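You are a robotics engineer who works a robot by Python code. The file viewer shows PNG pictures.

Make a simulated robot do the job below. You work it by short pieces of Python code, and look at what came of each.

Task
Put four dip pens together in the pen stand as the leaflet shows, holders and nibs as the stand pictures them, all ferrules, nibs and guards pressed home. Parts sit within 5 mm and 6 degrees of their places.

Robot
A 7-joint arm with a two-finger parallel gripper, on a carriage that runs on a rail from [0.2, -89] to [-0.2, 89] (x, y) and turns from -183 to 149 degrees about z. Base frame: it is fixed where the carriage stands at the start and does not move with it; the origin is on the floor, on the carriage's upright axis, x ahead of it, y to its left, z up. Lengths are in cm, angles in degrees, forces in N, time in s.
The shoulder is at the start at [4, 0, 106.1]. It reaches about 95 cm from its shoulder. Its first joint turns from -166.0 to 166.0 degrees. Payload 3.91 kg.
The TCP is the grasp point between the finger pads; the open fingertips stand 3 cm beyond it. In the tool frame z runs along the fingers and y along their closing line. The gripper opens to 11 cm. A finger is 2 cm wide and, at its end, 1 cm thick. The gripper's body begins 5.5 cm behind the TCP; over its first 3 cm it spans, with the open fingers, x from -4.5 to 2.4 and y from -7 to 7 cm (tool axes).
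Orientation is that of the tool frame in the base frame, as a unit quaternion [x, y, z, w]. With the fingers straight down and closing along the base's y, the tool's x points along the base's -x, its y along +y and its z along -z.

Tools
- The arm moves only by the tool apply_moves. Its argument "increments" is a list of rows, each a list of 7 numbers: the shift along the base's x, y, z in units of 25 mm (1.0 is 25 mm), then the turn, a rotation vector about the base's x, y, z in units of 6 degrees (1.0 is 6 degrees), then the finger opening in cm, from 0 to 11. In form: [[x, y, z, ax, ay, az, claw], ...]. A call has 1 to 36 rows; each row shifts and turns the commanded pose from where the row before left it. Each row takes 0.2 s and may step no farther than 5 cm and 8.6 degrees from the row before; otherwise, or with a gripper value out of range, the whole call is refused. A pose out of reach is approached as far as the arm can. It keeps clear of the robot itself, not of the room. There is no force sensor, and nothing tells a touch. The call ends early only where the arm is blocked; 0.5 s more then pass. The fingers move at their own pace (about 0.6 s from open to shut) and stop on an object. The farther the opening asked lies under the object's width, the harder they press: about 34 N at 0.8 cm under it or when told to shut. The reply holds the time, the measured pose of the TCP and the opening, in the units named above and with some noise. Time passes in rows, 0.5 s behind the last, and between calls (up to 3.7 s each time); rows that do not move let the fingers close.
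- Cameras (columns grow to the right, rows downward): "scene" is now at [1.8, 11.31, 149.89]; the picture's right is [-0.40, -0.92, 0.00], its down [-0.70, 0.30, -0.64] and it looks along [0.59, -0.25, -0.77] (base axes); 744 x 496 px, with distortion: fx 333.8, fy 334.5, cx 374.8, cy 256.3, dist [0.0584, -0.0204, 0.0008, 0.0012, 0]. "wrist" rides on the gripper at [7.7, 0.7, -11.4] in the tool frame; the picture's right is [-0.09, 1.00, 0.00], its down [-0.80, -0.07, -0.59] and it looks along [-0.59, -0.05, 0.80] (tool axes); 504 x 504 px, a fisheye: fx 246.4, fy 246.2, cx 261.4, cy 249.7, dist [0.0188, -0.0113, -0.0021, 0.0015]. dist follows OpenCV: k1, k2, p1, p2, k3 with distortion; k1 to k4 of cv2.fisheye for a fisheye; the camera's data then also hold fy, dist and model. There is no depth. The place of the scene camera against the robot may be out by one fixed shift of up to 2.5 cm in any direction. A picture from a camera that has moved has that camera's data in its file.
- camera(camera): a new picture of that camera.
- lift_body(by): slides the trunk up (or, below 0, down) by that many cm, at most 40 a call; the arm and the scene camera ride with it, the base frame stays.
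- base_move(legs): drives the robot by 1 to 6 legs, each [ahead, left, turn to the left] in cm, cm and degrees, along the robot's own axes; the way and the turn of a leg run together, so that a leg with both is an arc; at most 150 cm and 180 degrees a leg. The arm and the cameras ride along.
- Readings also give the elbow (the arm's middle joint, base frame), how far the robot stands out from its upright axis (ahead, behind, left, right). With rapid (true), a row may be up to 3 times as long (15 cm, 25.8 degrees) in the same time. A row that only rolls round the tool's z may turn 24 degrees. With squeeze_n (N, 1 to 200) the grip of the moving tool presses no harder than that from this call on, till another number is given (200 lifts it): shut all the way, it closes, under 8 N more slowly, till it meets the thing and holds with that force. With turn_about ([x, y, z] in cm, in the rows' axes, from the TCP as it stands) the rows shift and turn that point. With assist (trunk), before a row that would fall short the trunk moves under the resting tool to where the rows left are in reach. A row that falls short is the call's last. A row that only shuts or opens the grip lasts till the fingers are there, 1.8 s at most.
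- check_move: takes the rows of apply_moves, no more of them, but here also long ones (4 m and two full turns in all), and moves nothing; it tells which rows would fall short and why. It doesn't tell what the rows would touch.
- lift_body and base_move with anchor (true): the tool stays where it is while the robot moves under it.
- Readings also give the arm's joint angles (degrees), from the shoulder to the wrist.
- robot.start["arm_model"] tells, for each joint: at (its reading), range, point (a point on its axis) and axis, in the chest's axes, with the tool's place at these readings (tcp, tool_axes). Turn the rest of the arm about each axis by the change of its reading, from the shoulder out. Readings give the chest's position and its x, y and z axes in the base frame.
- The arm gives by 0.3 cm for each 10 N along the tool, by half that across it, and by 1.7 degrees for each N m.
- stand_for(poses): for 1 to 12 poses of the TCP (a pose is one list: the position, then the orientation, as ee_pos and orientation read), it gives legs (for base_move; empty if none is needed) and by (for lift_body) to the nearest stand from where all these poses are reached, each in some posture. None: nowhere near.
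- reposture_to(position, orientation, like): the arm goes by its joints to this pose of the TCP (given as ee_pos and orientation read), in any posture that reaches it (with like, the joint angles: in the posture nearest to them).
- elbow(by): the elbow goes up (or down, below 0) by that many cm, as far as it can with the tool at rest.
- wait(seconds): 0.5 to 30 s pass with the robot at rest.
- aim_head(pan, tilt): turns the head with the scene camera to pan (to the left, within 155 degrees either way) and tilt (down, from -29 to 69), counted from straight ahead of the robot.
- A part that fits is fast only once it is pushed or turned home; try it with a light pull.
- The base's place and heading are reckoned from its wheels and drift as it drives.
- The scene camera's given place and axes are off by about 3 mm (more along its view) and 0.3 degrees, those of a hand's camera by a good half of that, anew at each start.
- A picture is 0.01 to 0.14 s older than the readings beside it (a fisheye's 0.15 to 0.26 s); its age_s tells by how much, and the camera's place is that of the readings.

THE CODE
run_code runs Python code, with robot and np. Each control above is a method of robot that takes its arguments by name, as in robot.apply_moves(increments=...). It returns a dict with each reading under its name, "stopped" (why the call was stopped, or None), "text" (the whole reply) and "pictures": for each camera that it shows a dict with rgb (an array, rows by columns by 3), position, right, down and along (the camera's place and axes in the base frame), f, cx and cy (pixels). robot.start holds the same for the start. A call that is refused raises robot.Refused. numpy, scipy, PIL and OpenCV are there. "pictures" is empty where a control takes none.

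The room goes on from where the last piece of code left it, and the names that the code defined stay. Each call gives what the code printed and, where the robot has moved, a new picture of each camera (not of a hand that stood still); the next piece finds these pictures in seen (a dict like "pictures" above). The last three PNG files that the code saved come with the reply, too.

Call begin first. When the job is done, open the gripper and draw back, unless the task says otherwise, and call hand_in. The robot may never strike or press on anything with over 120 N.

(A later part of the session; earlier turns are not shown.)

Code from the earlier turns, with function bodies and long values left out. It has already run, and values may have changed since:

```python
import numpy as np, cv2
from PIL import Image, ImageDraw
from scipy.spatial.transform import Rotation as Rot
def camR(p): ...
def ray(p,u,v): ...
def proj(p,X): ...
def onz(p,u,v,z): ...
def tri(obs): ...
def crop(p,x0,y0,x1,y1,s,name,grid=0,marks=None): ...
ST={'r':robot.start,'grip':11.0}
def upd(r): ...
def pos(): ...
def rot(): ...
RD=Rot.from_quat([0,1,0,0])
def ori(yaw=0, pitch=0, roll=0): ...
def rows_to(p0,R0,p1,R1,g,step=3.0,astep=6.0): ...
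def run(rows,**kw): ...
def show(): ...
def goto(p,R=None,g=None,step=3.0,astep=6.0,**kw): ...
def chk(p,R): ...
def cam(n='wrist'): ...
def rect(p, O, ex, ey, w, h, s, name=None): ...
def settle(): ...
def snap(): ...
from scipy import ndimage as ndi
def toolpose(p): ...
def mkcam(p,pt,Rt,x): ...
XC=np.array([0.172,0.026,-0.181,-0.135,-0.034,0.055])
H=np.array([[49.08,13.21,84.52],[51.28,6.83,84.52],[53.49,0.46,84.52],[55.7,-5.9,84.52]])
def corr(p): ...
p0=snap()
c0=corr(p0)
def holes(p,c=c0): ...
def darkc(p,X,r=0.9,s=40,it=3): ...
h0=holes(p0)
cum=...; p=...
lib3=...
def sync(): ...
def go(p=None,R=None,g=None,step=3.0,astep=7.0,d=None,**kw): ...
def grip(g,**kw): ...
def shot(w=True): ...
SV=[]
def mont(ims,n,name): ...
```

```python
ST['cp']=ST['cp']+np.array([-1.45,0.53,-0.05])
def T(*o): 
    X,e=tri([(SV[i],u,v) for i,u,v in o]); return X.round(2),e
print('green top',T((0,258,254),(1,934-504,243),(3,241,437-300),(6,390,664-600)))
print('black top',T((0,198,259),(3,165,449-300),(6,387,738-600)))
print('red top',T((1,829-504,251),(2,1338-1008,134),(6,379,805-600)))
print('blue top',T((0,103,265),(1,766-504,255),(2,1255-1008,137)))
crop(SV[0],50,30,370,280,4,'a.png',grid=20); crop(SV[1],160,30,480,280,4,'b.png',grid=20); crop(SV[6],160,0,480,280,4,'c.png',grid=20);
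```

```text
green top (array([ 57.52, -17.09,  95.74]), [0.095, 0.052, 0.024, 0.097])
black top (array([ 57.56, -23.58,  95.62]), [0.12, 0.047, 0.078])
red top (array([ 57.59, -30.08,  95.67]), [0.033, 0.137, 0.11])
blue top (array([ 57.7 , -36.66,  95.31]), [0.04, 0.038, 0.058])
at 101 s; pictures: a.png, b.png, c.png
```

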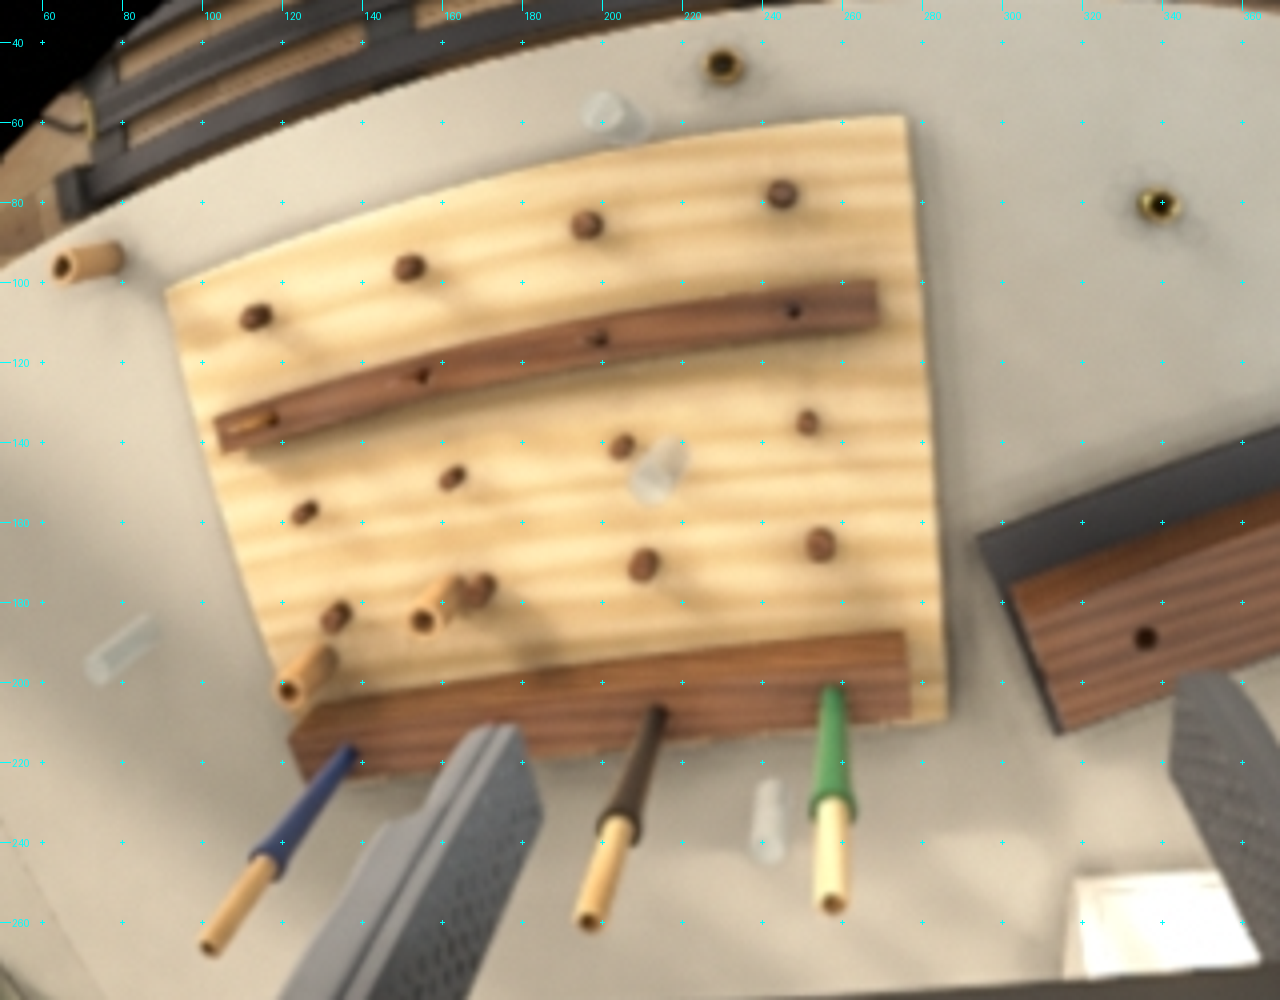

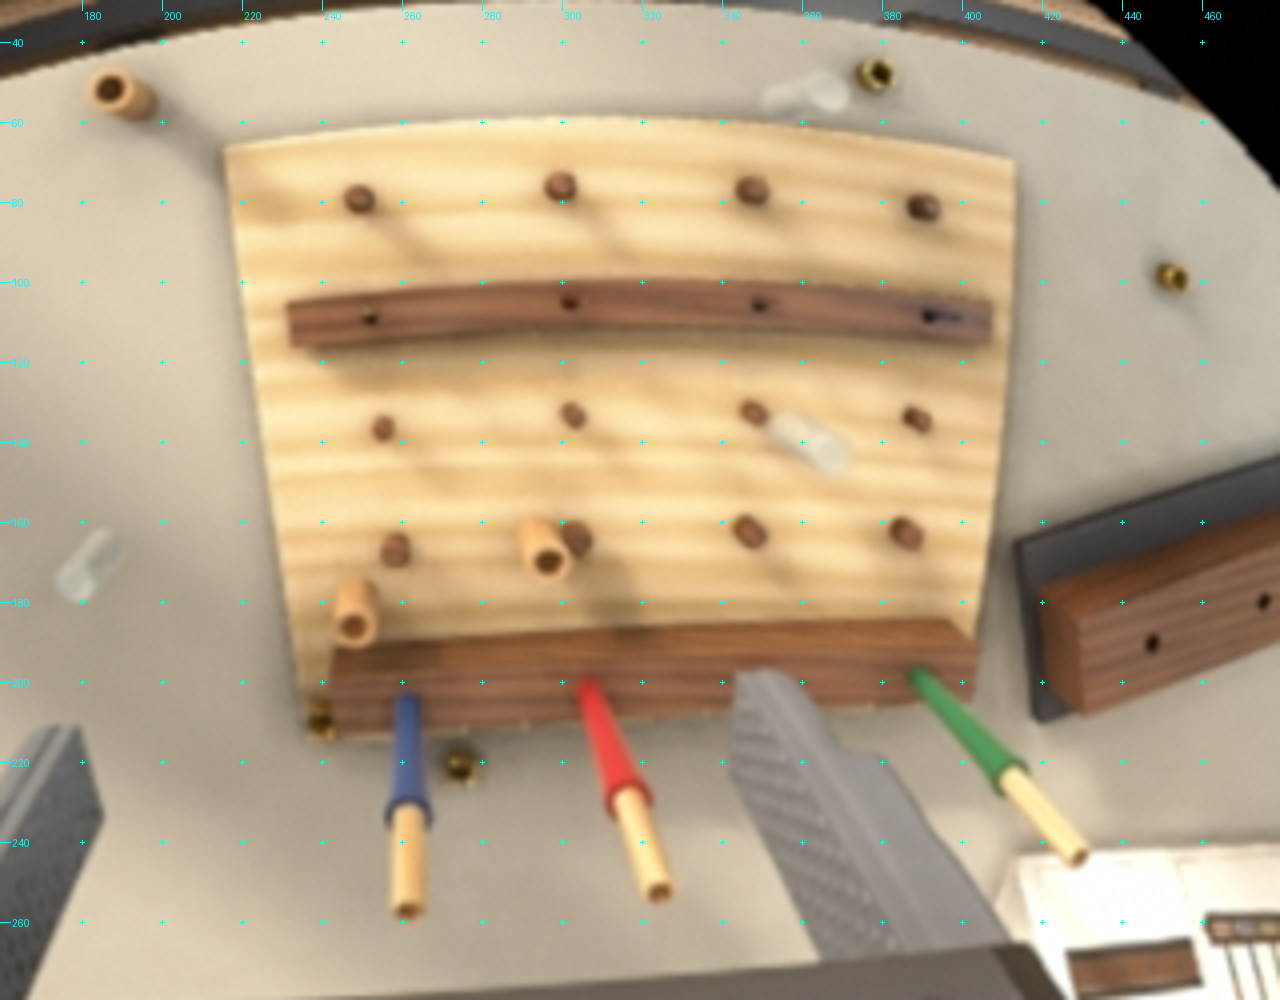

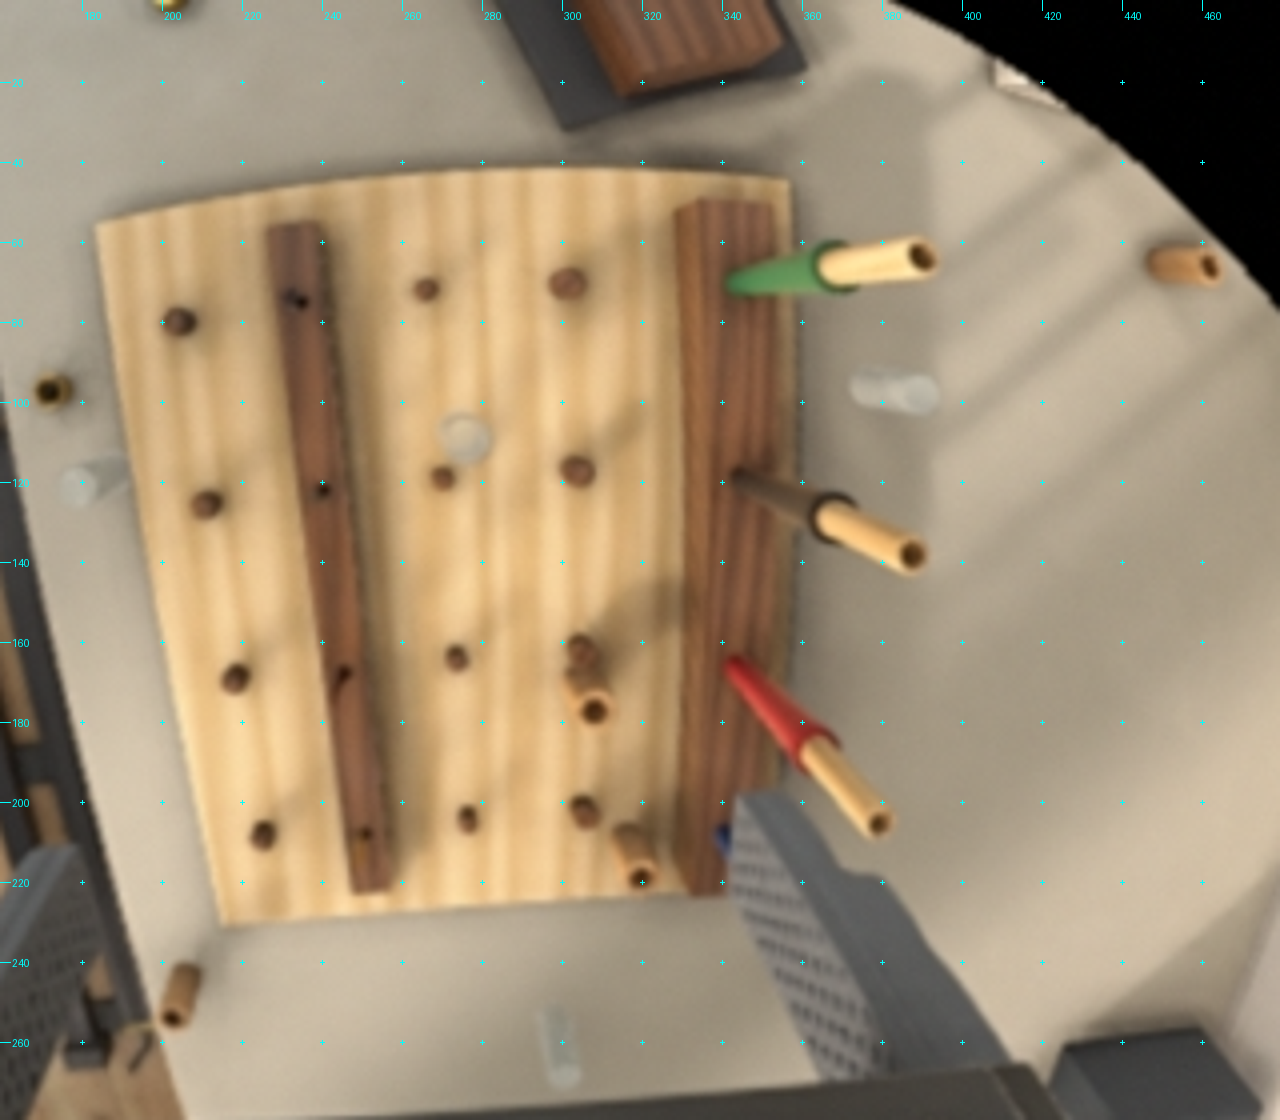

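```python
D={'corkA':[(0,65,96),(1,187,51.5),(6,202.3,253.8)],'corkB':[(0,155,184.5),(1,296.3,169.5),(6,307.8,177)],'corkC':[(0,121.3,202),(1,247.7,186),(6,319.5,218.5)],
'corkD':[(6,461.7,66.3),(4,817-504,477-300),(3,287,544-300)],
'F1':[(0,339.3,80.5),(1,453.5,99)],'F2':[(0,229.8,45.5),(1,379.2,47.8),(6,171.5,97)],'F3':[(1,274.5,222.5),(3,140,468-300),(2,1278-1008,151)],'F4':[(1,239.3,210),(2,1236-1008,135)],
'G1':[(0,200.5,57),(1,366.5,52),(6,179,121)],'G2':[(0,212.5,149.5),(1,366.5,143),(6,275.5,109)],'G3':[(0,241.5,241),(6,389,98)],'G4':[(0,74,196.5),(1,178,175),(6,300.5,268)],
'trayFL':[(0,275.7,58.3),(1,413.2,69.5),(6,183.3,56)],'trayFR':[(0,90.5,102),(1,215.3,66.5),(6,215,230.5)],'trayBL':[(0,286.3,209.5),(6,357,44.7)],
'nibhole blue':[(0,247.8,107.2),(1,391.5,108.3),(6,234.5,74.5)],'nibhole steel':[(0,199.3,114),(1,349,105.5),(6,240.3,122)],'nibhole copper':[(0,155,123.5),(1,302,105),(6,245.3,168)],'nibhole gold':[(0,117,134.5),(1,252,109),(6,250.8,207.8)],
'rack green':[(0,257,202.5),(1,388.5,198.5),(6,343,70.5)],'rack black':[(0,214,207.5),(6,343.8,118.3)],'rack corner':[(0,276.5,208.5),(6,352.3,50.3)],'stand corner':[(0,293.7,163.5),(1,413,164.5),(6,301,32)],
'peg':[(0,254.7,166),(1,387,163.5),(6,301.5,70)],'green shoulder':[(0,257.5,231),(1,411.5,223),(6,368,66)]}
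for k,v in D.items(): print(k,T(*v))
```

```text
corkA (array([ 35.16, -43.74,  83.03]), [0.084, 0.088, 0.163])
corkB (array([ 52.57, -31.53,  83.85]), [0.049, 0.076, 0.115])
corkC (array([ 54.39, -38.26,  83.83]), [0.019, 0.122, 0.14])
corkD (array([ 77.53, -12.89,  82.9 ]), [0.149, 0.41, 0.262])
F1 (array([40.93, -4.53, 80.67]), [0.005, 0.005])
F2 (array([ 35.19, -18.56,  80.77]), [0.054, 0.062, 0.109])
F3 (array([ 62.4 , -34.84,  80.89]), [0.143, 0.137, 0.179])
F4 (array([ 59.59, -40.33,  80.9 ]), [0.056, 0.056])
G1 (array([ 36.68, -21.93,  83.97]), [0.069, 0.028, 0.084])
G2 (array([ 48.82, -22.06,  84.53]), [0.037, 0.125, 0.132])
G3 (array([ 63.69, -20.34,  83.91]), [0.058, 0.058])
G4 (array([ 51.54, -47.7 ,  83.84]), [0.083, 0.095, 0.152])
trayFL (array([ 37.66, -12.98,  80.74]), [0.107, 0.009, 0.113])
trayFR (array([ 37.62, -40.87,  80.59]), [0.091, 0.1, 0.181])
trayBL (array([ 60.77, -12.85,  80.19]), [0.052, 0.052])
nibhole blue (array([ 44.14, -17.11,  81.68]), [0.04, 0.036, 0.071])
nibhole steel (array([ 44.15, -23.64,  81.62]), [0.012, 0.065, 0.076])
nibhole copper (array([ 44.11, -30.15,  81.84]), [0.07, 0.059, 0.108])
nibhole gold (array([ 44.18, -36.67,  81.74]), [0.032, 0.102, 0.131])
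rack green (array([ 57.43, -17.23,  83.84]), [0.063, 0.164, 0.107])
rack black (array([ 57.18, -23.4 ,  84.4 ]), [0.061, 0.061])
rack corner (array([ 58.63, -14.47,  83.84]), [0.039, 0.039])
stand corner (array([ 53.1 , -11.42,  80.33]), [0.043, 0.017, 0.054])
peg (array([ 52.63, -17.1 ,  81.57]), [0.033, 0.086, 0.081])
green shoulder (array([ 57.61, -17.12,  91.08]), [0.01, 0.037, 0.038])
at 101 s; pictures: none, as the robot has not moved
```

```python
go([48,27,100],ori(0))
FG={}
for w in (6,3,1.5,0.5,0):
    print(w,grip(w)); FG[w]=shot()
def tproj(p,Xt): return proj(p,p['pt']+p['Rt'].apply(np.array(Xt,float)))
ims=[]
for w,p in FG.items():
    mk=[[x,s*w/2,z] for x in (-1,1) for s in (-1,1) for z in (3,0)]
    ims.append(crop(p,190,160,340,300,4,None,grid=20,marks=tproj(p,mk)))
mont(ims[1:],2,'a.png')
upd(robot.aim_head(pan=15,tilt=45)); s=cam('scene'); c=proj(s,pos()).astype(int); crop(s,c[0]-60,c[1]-70,c[0]+60,c[1]+40,7,'b.png');
```

```text
6 6.02
3 3.04
1.5 1.49
0.5 0.46
0 0.0
at 112 s; pictures: scene, wrist, a.png, b.png
```

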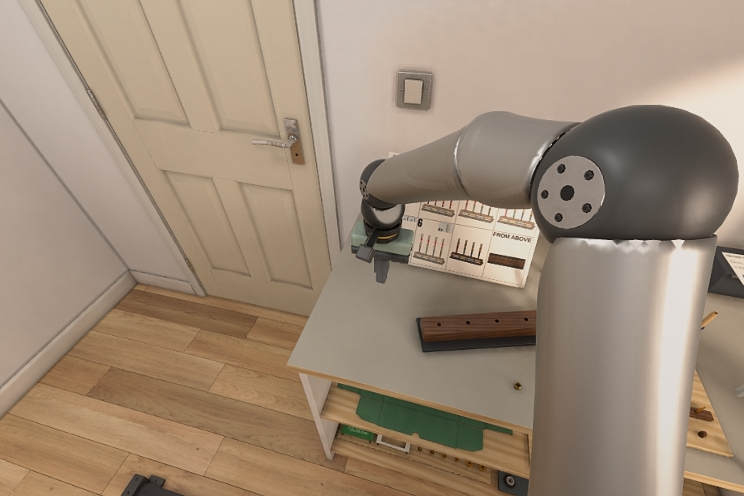

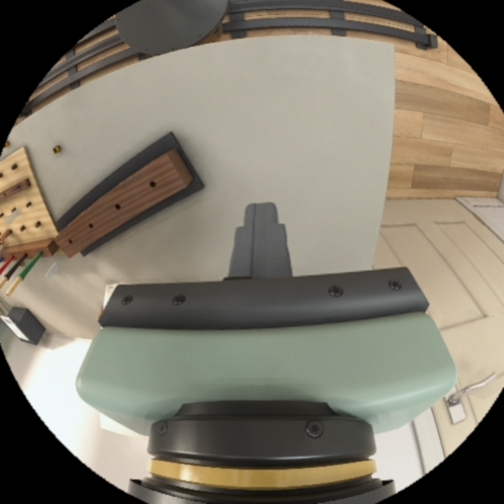

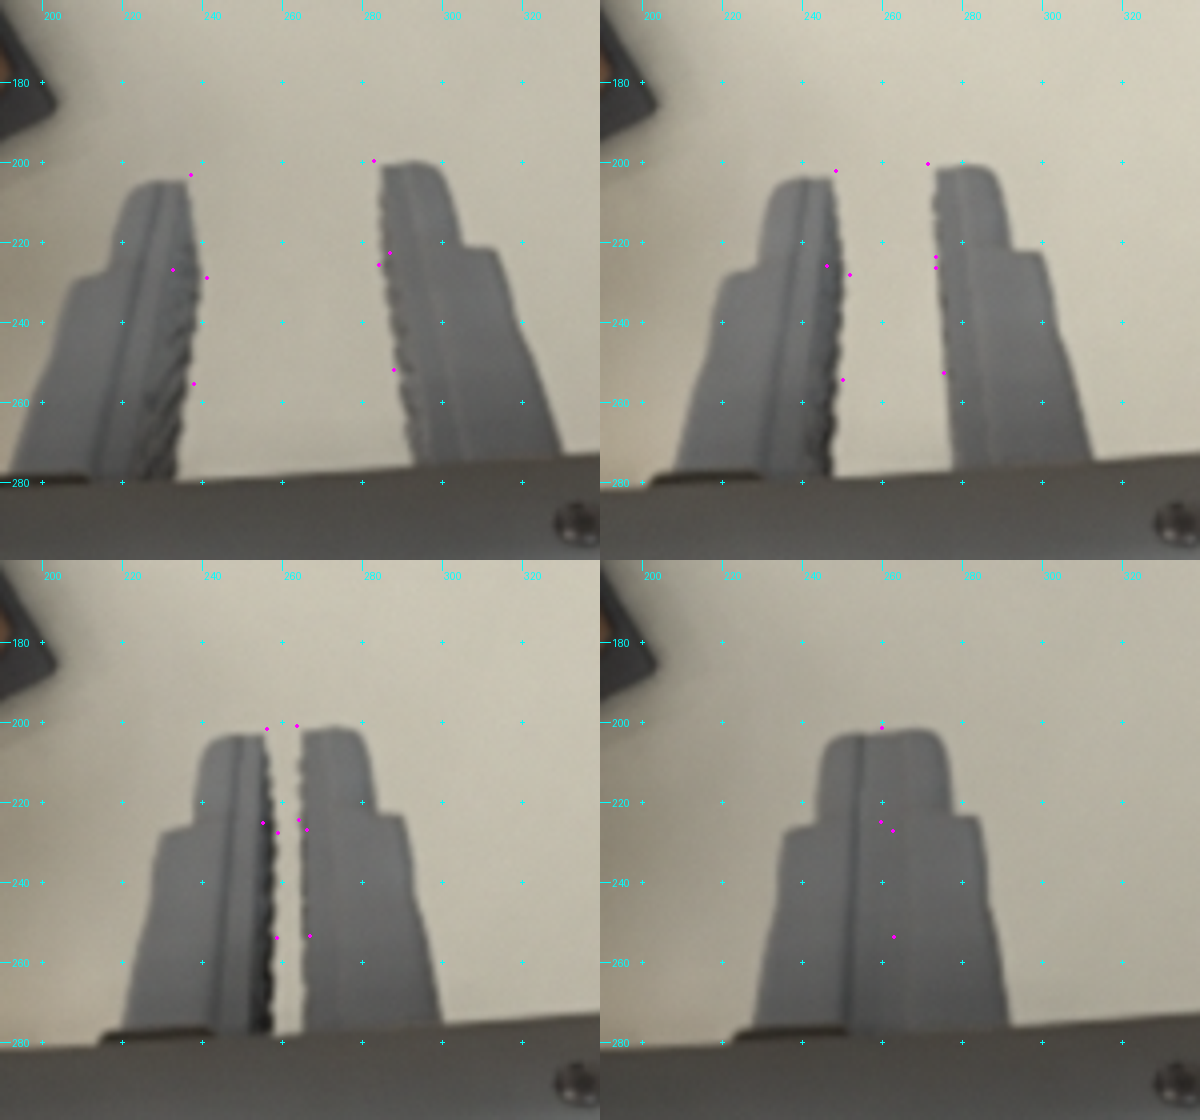

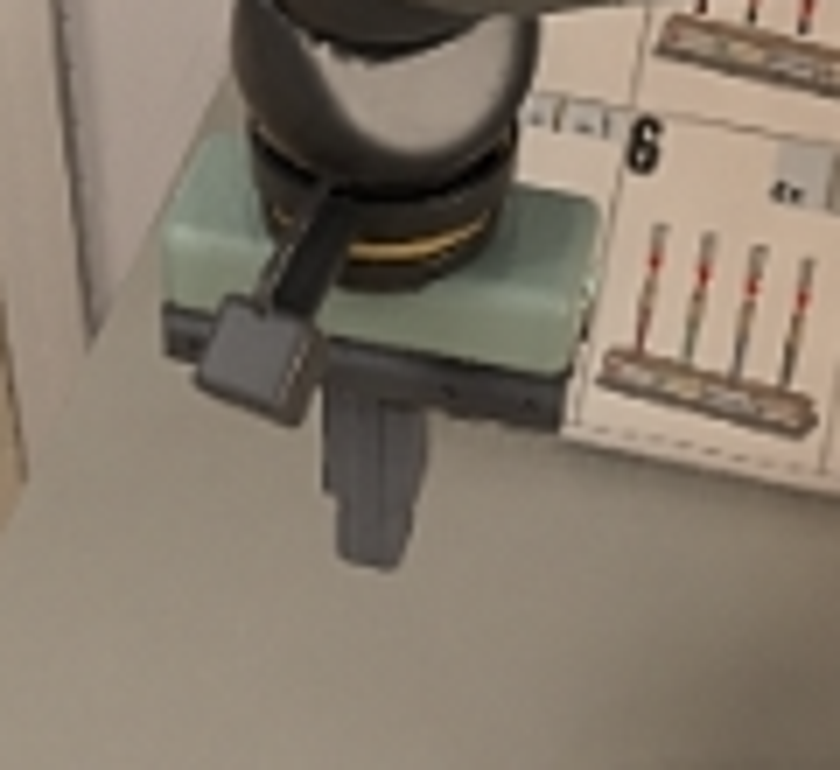

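```python
def side(p,C,z0,z1,hw=1.5,s=50):
    # vertical-plane rectification through axis C(x,y), facing the camera; returns image and right-direction
    v=np.array([C[0],C[1],0.])-[p['position'][0],p['position'][1],0]; v/=np.linalg.norm(v)
    e=np.array([v[1],-v[0],0])
    return rect(p,np.array([C[0],C[1],z1])-e*hw,e,[0,0,-1],2*hw,z1-z0,s),e
def top(p,C,r=1.5,s=100):
    # base frame top view: image up=+x, left=+y
    return rect(p,[C[0]+r,C[1]+r,C[2]],[0,-1,0],[-1,0,0],2*r,2*r,s)
def ticks(im,z0,z1,s,hw=None):
    I=Image.fromarray(im); d=ImageDraw.Draw(I)
    for z in np.arange(np.ceil(z0),z1): d.line([0,(z1-z)*s,8,(z1-z)*s],fill=(0,255,255)); d.text((9,(z1-z)*s-5),'%d'%z,fill=(0,255,255))
    w=im.shape[1]
    for y in range(0,im.shape[0],8): d.point((w//2,y),fill=(255,0,255))
    return np.array(I)
def circ(im,radii,r=1.5,s=100):
    I=Image.fromarray(im); d=ImageDraw.Draw(I)
    for q in radii:
        for a in np.arange(0,6.28,0.3): d.point((r*s-.5+q*s*np.cos(a),r*s-.5+q*s*np.sin(a)),fill=(0,255,255))
    d.point((r*s,r*s),fill=(255,0,255))
    return np.array(I)
upd(robot.aim_head(pan=-15,tilt=50))
go([50,10,104],g=5); 
HG=np.array([57.52,-17.1,95.65])
V=[]
go([57.5,-17.1,104]); go([57.5,-17.1,100.5]); V.append(shot())
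go([52,-17.1,100.5]); V.append(shot())
go([57.5,-17.1,100.5],ori(-90)); V.append(shot())
go([57.5,-11,100.5],ori(-90)); V.append(shot())
mont([ticks(side(p,HG,82,97,s=60)[0],82,97,60) for p in V],4,'a.png')
mont([circ(top(p,HG),[0.3,0.5]) for p in V],4,'b.png')
```

```text
at 125 s; pictures: scene, wrist, a.png, b.png
```

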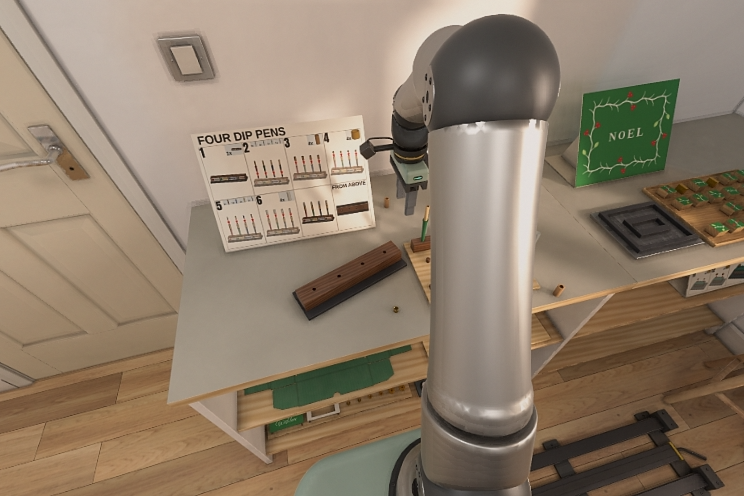

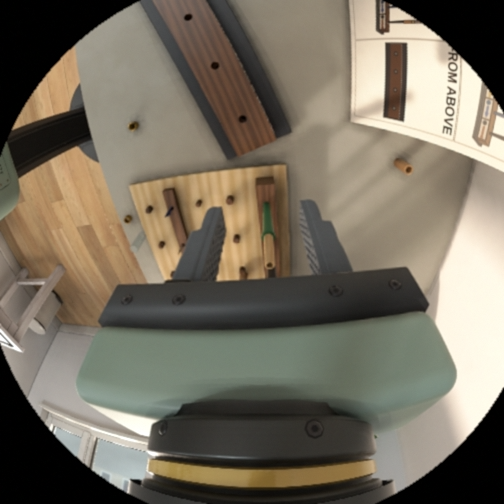

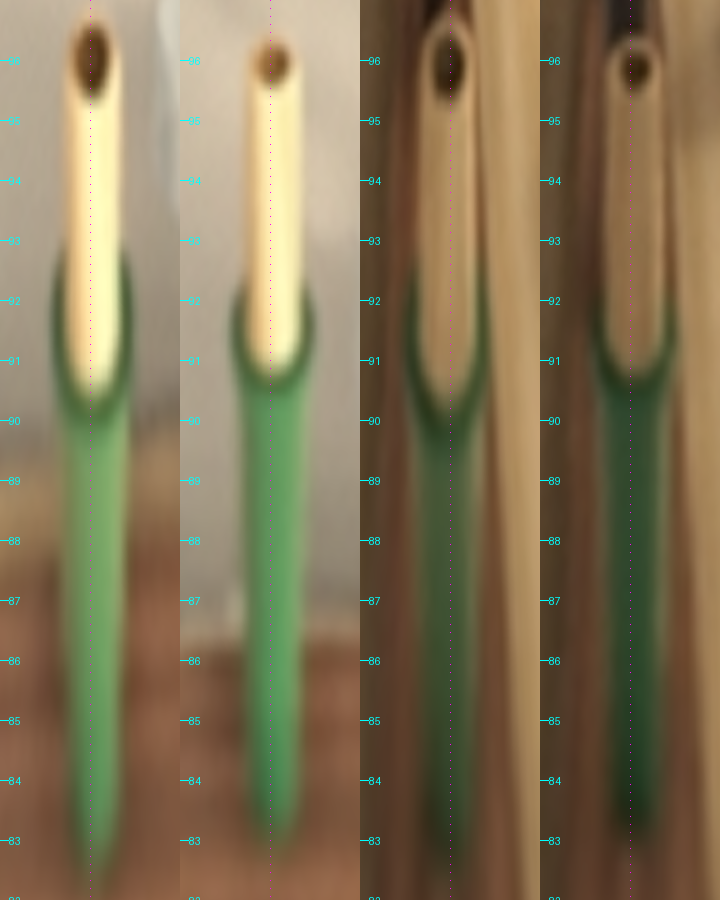

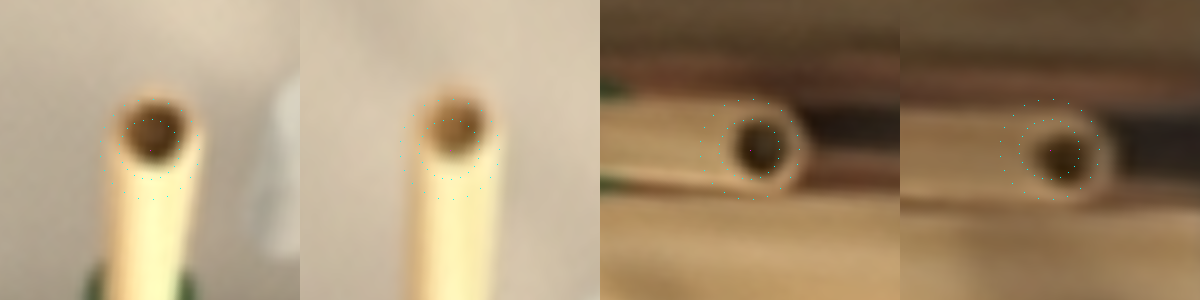

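```python
def circfit(p,X,r,rs=0.12,sign=1,ang=None,sig=0.02,it=2,free=True):
    # edge-based circle fit on horizontal plane; sign=+1: brighter outside
    X=np.array(X,float); g=p['rgb'].astype(np.float32).mean(2)
    a=np.linspace(0,2*np.pi,48,endpoint=False) if ang is None else np.radians(ang)
    U=np.stack([np.cos(a),np.sin(a),0*a],1)
    for k in range(it):
        t=np.linspace(-rs-0.06,rs+0.06,61)
        uv=proj(p,X+U[:,None,:]*(r+t)[None,:,None]).astype(np.float32)
        v=ndi.map_coordinates(g,[uv[...,1],uv[...,0]],order=3)
        dv=ndi.gaussian_filter1d(v,sig/(t[1]-t[0]),axis=1,order=1)*sign
        if sign==0: dv=np.abs(ndi.gaussian_filter1d(v,sig/(t[1]-t[0]),axis=1,order=1))
        dv[:,np.abs(t)>rs]=0
        m=dv.max(1); w=np.clip(dv-0.6*m[:,None],0,None); tt=(w*t).sum(1)/(w.sum(1)+1e-9)
        W=np.clip(m/np.median(m),0,1)
        A=np.c_[U[:,:2],np.ones(len(a))*(1 if free else 0)]
        ww=W.copy()
        for _ in range(4):
            s=np.linalg.lstsq(A*ww[:,None],tt*ww,rcond=None)[0]; e=A@s-tt; ww=W/np.sqrt(1+(e/0.025)**2)
        X[:2]+=s[:2]; r=r+s[2]
    return X,r,float(np.sqrt(np.median(e**2)))
def blob(p,X,r=0.5):
    # darkest disc near X
    R=0.45; s=40; im=top(p,X,R+r+0.2,s).astype(np.float32).mean(2)
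    n=int((r+0.15)*s); yy,xx=np.mgrid[-n:n+1,-n:n+1]; rr=np.hypot(xx,yy)/s
    k=((rr>r)&(rr<r+0.15))/((rr>r)&(rr<r+0.15)).sum()-(rr<r*0.9)/(rr<r*0.9).sum()
    c=cv2.filter2D(im,-1,k.astype(np.float32)); h=im.shape[0]; yy,xx=np.mgrid[:h,:h]; c[np.hypot(xx-h/2,yy-h/2)>R*s]=-1e9
    i,j=np.unravel_index(c.argmax(),c.shape)
    return np.array([X[0]+(h/2-i-.5)/s,X[1]+(h/2-j-.5)/s,X[2]])
def bore(p,X,r): return circfit(p,blob(p,X,r),r,rs=0.1)
def locate(views,X,r):
    X=np.array(X,float)
    for k in range(2):
        ms=[bore(p,X,r) for p in views]
        X,e=tri([(p,*proj(p,m[0])) for p,m in zip(views,ms)])
    print('loc',X.round(3),e,'r',[round(m[1],2) for m in ms],'fit',[round(m[2],3) for m in ms]); return X
HG=locate(V,[57.55,-17.1,95.9],0.3)
Y0=0.05
def terr(p,X,off=(0,Y0)):
    # horizontal error between point X (measured in p) and the tool line through tool-frame offset
    t=p['Rt'].inv().apply(X-p['pt']); return p['Rt'].apply([t[0]-off[0],t[1]-off[1],0])*[1,1,0],t
go([HG[0],HG[1],100.5],ori(0),g=3); p=shot(); m=bore(p,HG,0.3); print(m,terr(p,m[0]))
```

```text
loc [ 57.514 -17.122  95.878] [0.056, 0.04, 0.029, 0.104] r [np.float64(0.29), np.float64(0.27), np.float64(0.26), np.float64(0.24)] fit [0.008, 0.014, 0.005, 0.004]
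(array([ 57.56089218, -17.1456746 ,  95.87751295]), np.float64(0.28232081844349083), 0.010935095302832678) (array([0.14389129, 0.00875155, 0.        ]), array([-0.14386461,  0.05922583,  4.62381615]))
at 128 s; pictures: scene, wrist
```

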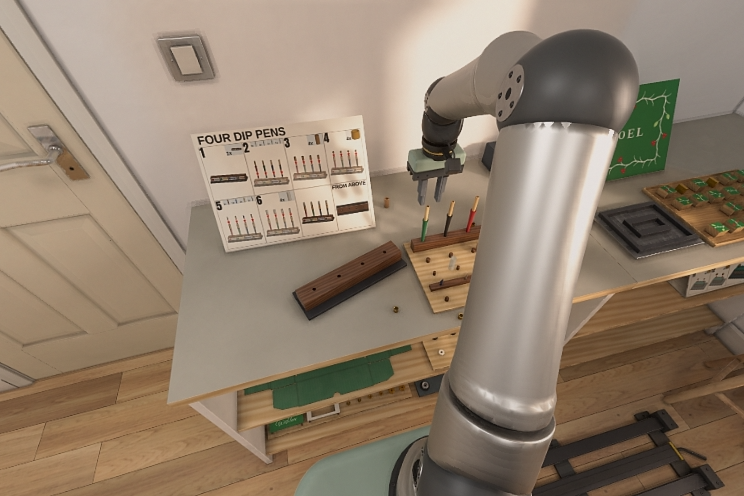

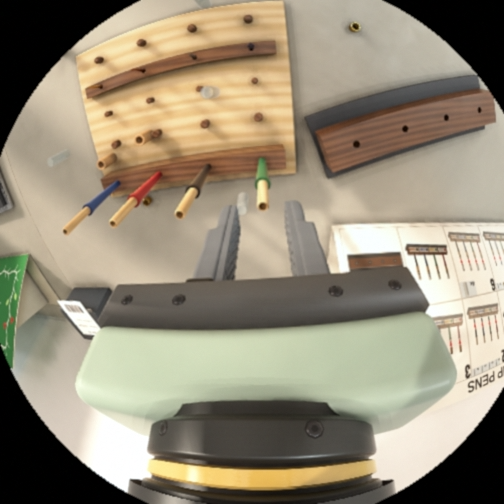

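```python
def tilt(p): return (p['Rt'].apply([0,0,1])[:2]*57.3).round(2)
go([HG[0]+0.08,HG[1],95.0],step=1.5); p=shot(); m=bore(p,HG,0.3); print(m,terr(p,m[0]),tilt(p),p['pt'])
crop(p,200,150,320,290,7,'a.png',grid=10,marks=tproj(p,[[0,Y0,z] for z in (-0.9,3,3.6,7,11.1)]));
```

```text
(array([ 57.59910342, -17.12834818,  95.87751295]), np.float64(0.3457125827230538), 0.010860792448843908) (array([ 0.1030523 , -0.02397932,  0.        ]), array([-0.10309076,  0.02618186, -0.86649236])) [0.3  0.14] [ 57.50043858 -17.15227681  95.01044036]
at 130 s; pictures: scene, wrist, a.png
```

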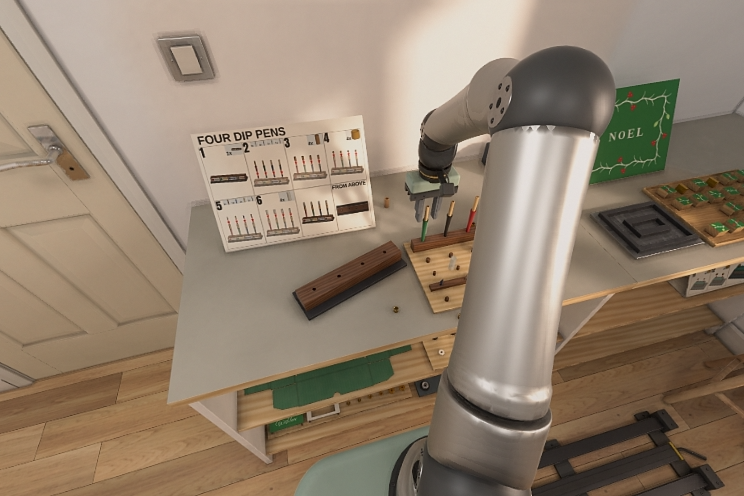

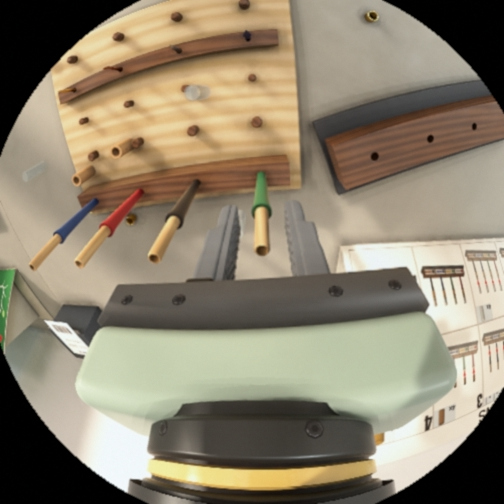

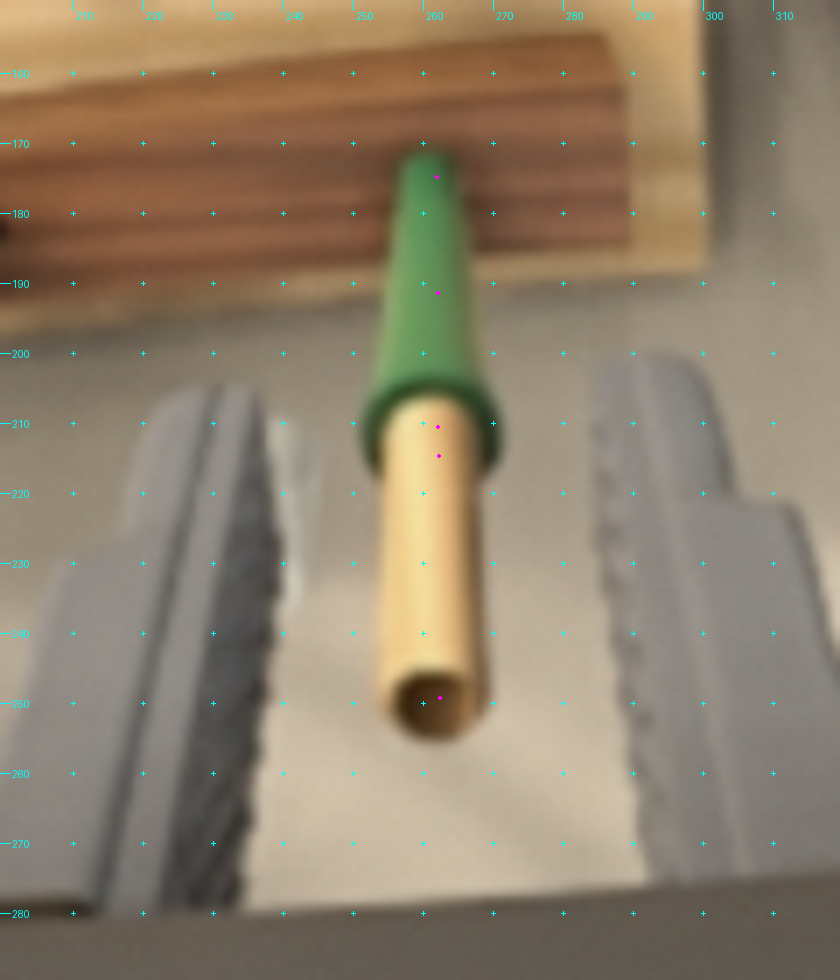

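```python
pb=p
print(grip(0,squeeze_n=10)); pg=shot(); print(ST['r']['gripper_width'])
go(d=[0,0,2],step=0.5); go(d=[0,0,4],step=1); pl=shot(); print(ST['r']['gripper_width'],pl['pt'],tilt(pl))
mk=[[0,Y0,z] for z in (-0.9,3,3.6,7,11.1,14)]
mont([crop(q,230,140,290,280,7,None,grid=10,marks=tproj(q,mk)) for q in (pb,pg,pl)],3,'a.png')
```

```text
0.85
0.85
0.85 [ 57.44922261 -17.17210701 101.05399169] [0.23 0.15]
at 136 s; pictures: scene, wrist, a.png
```

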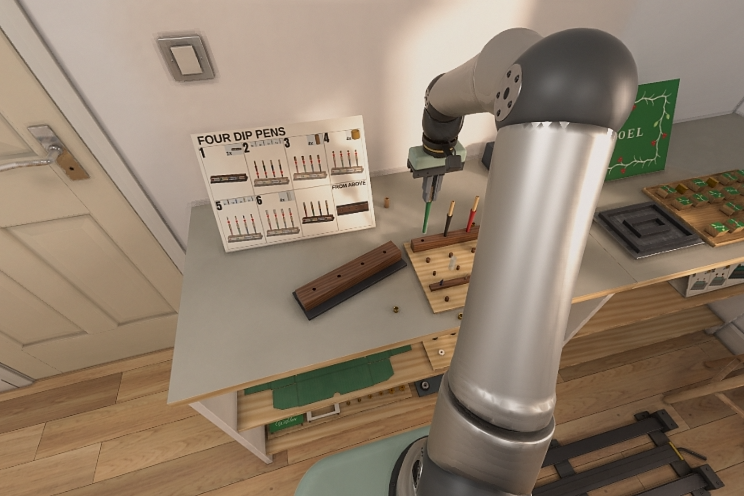

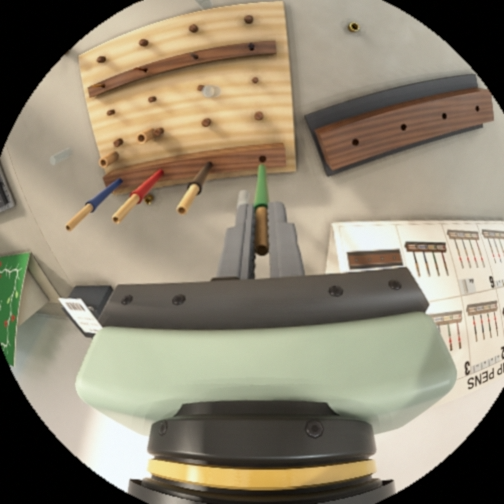

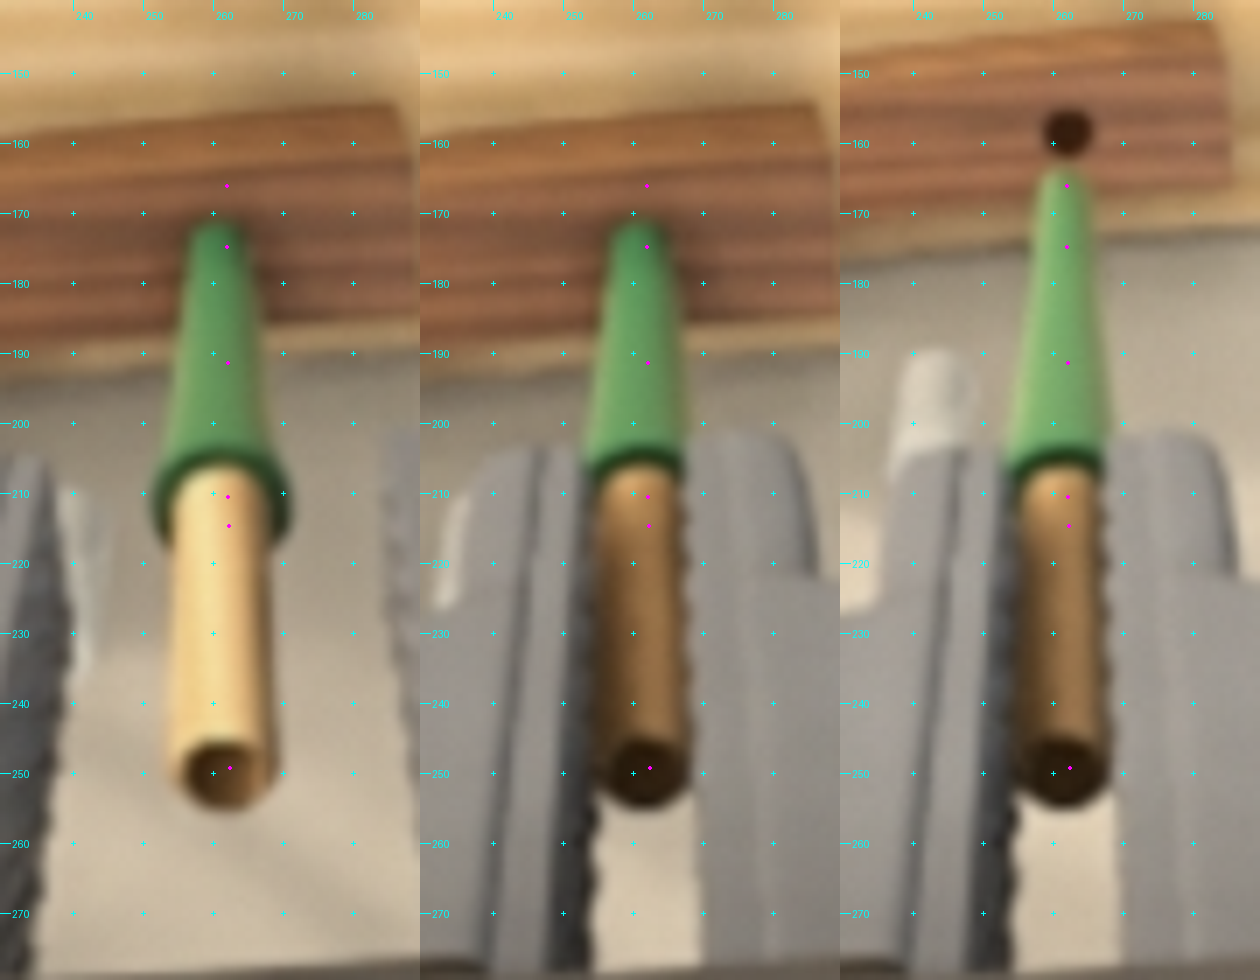

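```python
print('rack hole',darkc(pl,[57.5,-17.2,83.85])[:2])
def edges(p,C,z0,z1,r,rs=0.2,s=100,show=False):
    im,e=side(p,C,z0,z1,hw=r+rs+0.25,s=s); pr=im.astype(float).mean(0)
    t=(np.arange(pr.shape[0])+.5)/s-(r+rs+0.25)
    g=np.linalg.norm(ndi.gaussian_filter1d(pr,0.02*s,axis=0,order=1),axis=1); out=[];st=[]
    for sg in (-1,1):
        gg=g*(np.abs(t-sg*r)<rs); m=gg.max(); i=gg.argmax(); lab,_=ndi.label(gg>0.6*m); w=(gg-0.6*m)*(lab==lab[i]); out.append((w*t).sum()/w.sum()); st.append(m)
    return (out[0]+out[1])/2,(out[1]-out[0])/2,e,st
def tcam(p):
    # same picture, in a frame fixed to the tool with z up (x=-tool x, y=tool y), origin TCP
    q=mkcam(p,np.zeros(3),RD,XC); q['pt']=np.zeros(3); q['Rt']=RD; return q
def t2w(p,v): return p['pt']+p['Rt'].apply(RD.inv().apply(np.array(v,float)))
def w2t(p,X): return RD.apply(p['Rt'].inv().apply(np.array(X,float)-p['pt']))
go(d=[0,0,2]); go([62,5,103],ori(19)); pa=shot(); q=tcam(pa)
for z in (-5,-7,-9,-10,-11,-12,-13): print(z,np.round(edges(q,[0.05,0.05],z-0.5,z+0.5,0.5,rs=0.25)[:2],3))
a=ticks(side(q,[0.05,0.05],-16,2,s=55)[0],-16,2,55)
go([H[2][0],H[2][1],101.5]); p=shot(); print(tilt(p))
for h in H: print((darkc(p,h)[0]-h).round(3),circfit(p,h,0.41,rs=0.15))
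b=ticks(side(tcam(p),[0.05,0.05],-16,2,s=55)[0],-16,2,55)
mont([a,b],2,'a.png'); crop(p,230,140,290,200,14,'b.png',grid=10);
```

```text
rack hole (array([ 57.55595022, -17.06188666,  83.85      ]), np.float64(0.8857956138088764))
-5 [0.079 0.485]
-7 [0.035 0.484]
-9 [0.032 0.427]
-10 [0.042 0.387]
-11 [0.03  0.372]
-12 [0.019 0.359]
-13 [0.012 0.346]
[0.09 0.23]
[0.097 0.042 0.   ] (array([49.18703017, 13.25127707, 84.52      ]), np.float64(0.38528324431234867), 0.005157709360797735)
[0.1   0.031 0.   ] (array([51.38432199,  6.87031718, 84.52      ]), np.float64(0.3953919389999078), 0.0061359773861120745)
[0.424 0.153 0.   ] (array([53.59098132,  0.4907619 , 84.52      ]), np.float64(0.4001180016873861), 0.004819157745036915)
[0.102 0.014 0.   ] (array([55.79658761, -5.89165848, 84.52      ]), np.float64(0.3945996395543178), 0.009608068642474354)
at 140 s; pictures: scene, wrist, a.png, b.png
```

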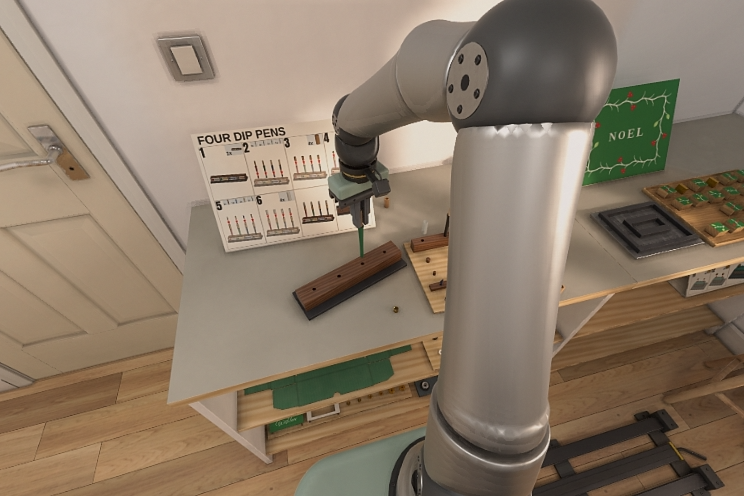

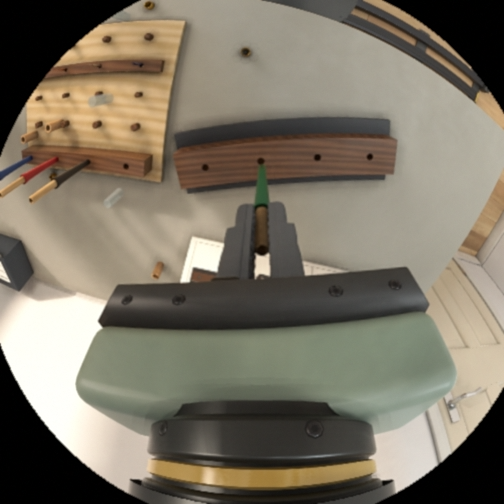

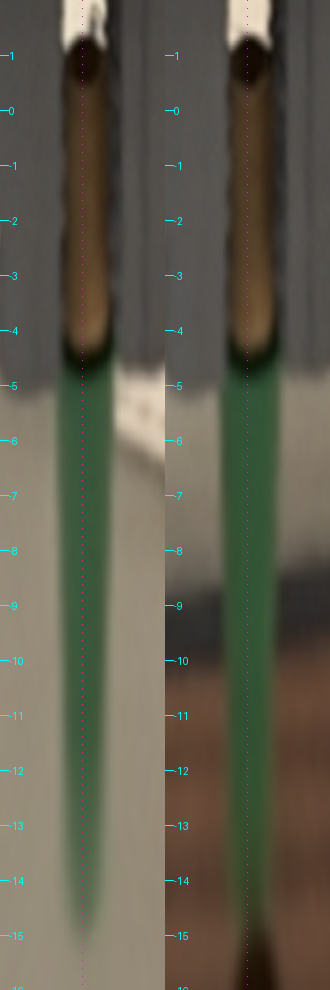

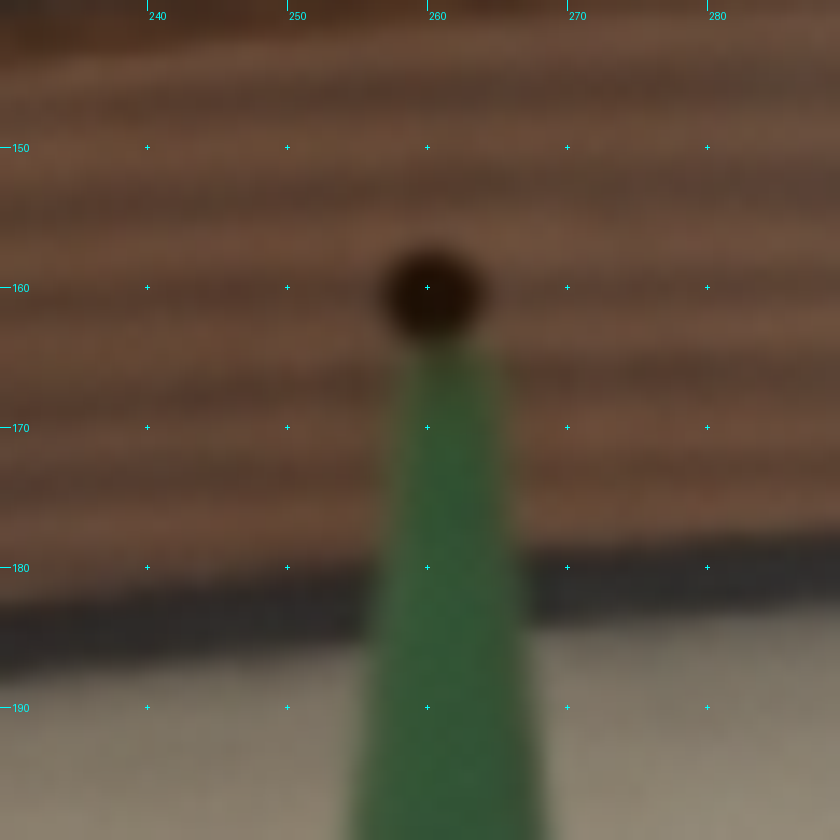

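```python
TAIL=np.array([0.04,0.035,-14.0])
def holeerr(p,j,refs,tail):
    ds=[]
    for k in refs:
        m=bore(p,H[k],0.4); ds.append(m[0]-H[k])
    ds=np.array(ds); 
    if len(refs)>1:
        d=np.array([np.polyval(np.polyfit(refs,ds[:,i],1),j) for i in range(3)])
    else: d=ds[0]
    e=H[j]+d-t2w(p,tail); return e
def rep(p,e): print('cmd',ST['cp'].round(2),'pt-cmd',(p['pt']-ST['cp']).round(2),'err',e.round(3),'tilt',tilt(p))
e=holeerr(p,2,[0,1,3],TAIL); rep(p,e)
for z in (100,99.5,99.2,99.0,98.85):
    go([ST['cp'][0]+e[0]*0.7,ST['cp'][1]+e[1]*0.7,z],step=1); p=shot(); e=holeerr(p,2,[0,1,3],TAIL); rep(p,e)
crop(p,230,140,290,200,14,'b.png',grid=10);
```

```text
cmd [ 53.49   0.46 101.5 ] pt-cmd [-0.2   0.02  0.01] err [ 0.248 -0.099 -2.988] tilt [0.09 0.23]
cmd [ 53.66   0.39 100.  ] pt-cmd [-0.16 -0.04  0.  ] err [ 0.029 -0.029 -1.481] tilt [0.07 0.32]
cmd [53.68  0.37 99.5 ] pt-cmd [-0.18  0.01  0.04] err [ 0.046 -0.036 -1.018] tilt [-0.03  0.16]
cmd [53.72  0.35 99.2 ] pt-cmd [-0.18 -0.04  0.04] err [ 0.046 -0.019 -0.716] tilt [0.12 0.26]
cmd [53.75  0.33 99.  ] pt-cmd [-0.13 -0.    0.05] err [-0.039 -0.001 -0.531] tilt [-0.01  0.29]
cmd [53.72  0.33 98.85] pt-cmd [-0.11  0.02  0.07] err [-0.045 -0.002 -0.4  ] tilt [0.13 0.25]
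at 146 s; pictures: scene, wrist, b.png
```

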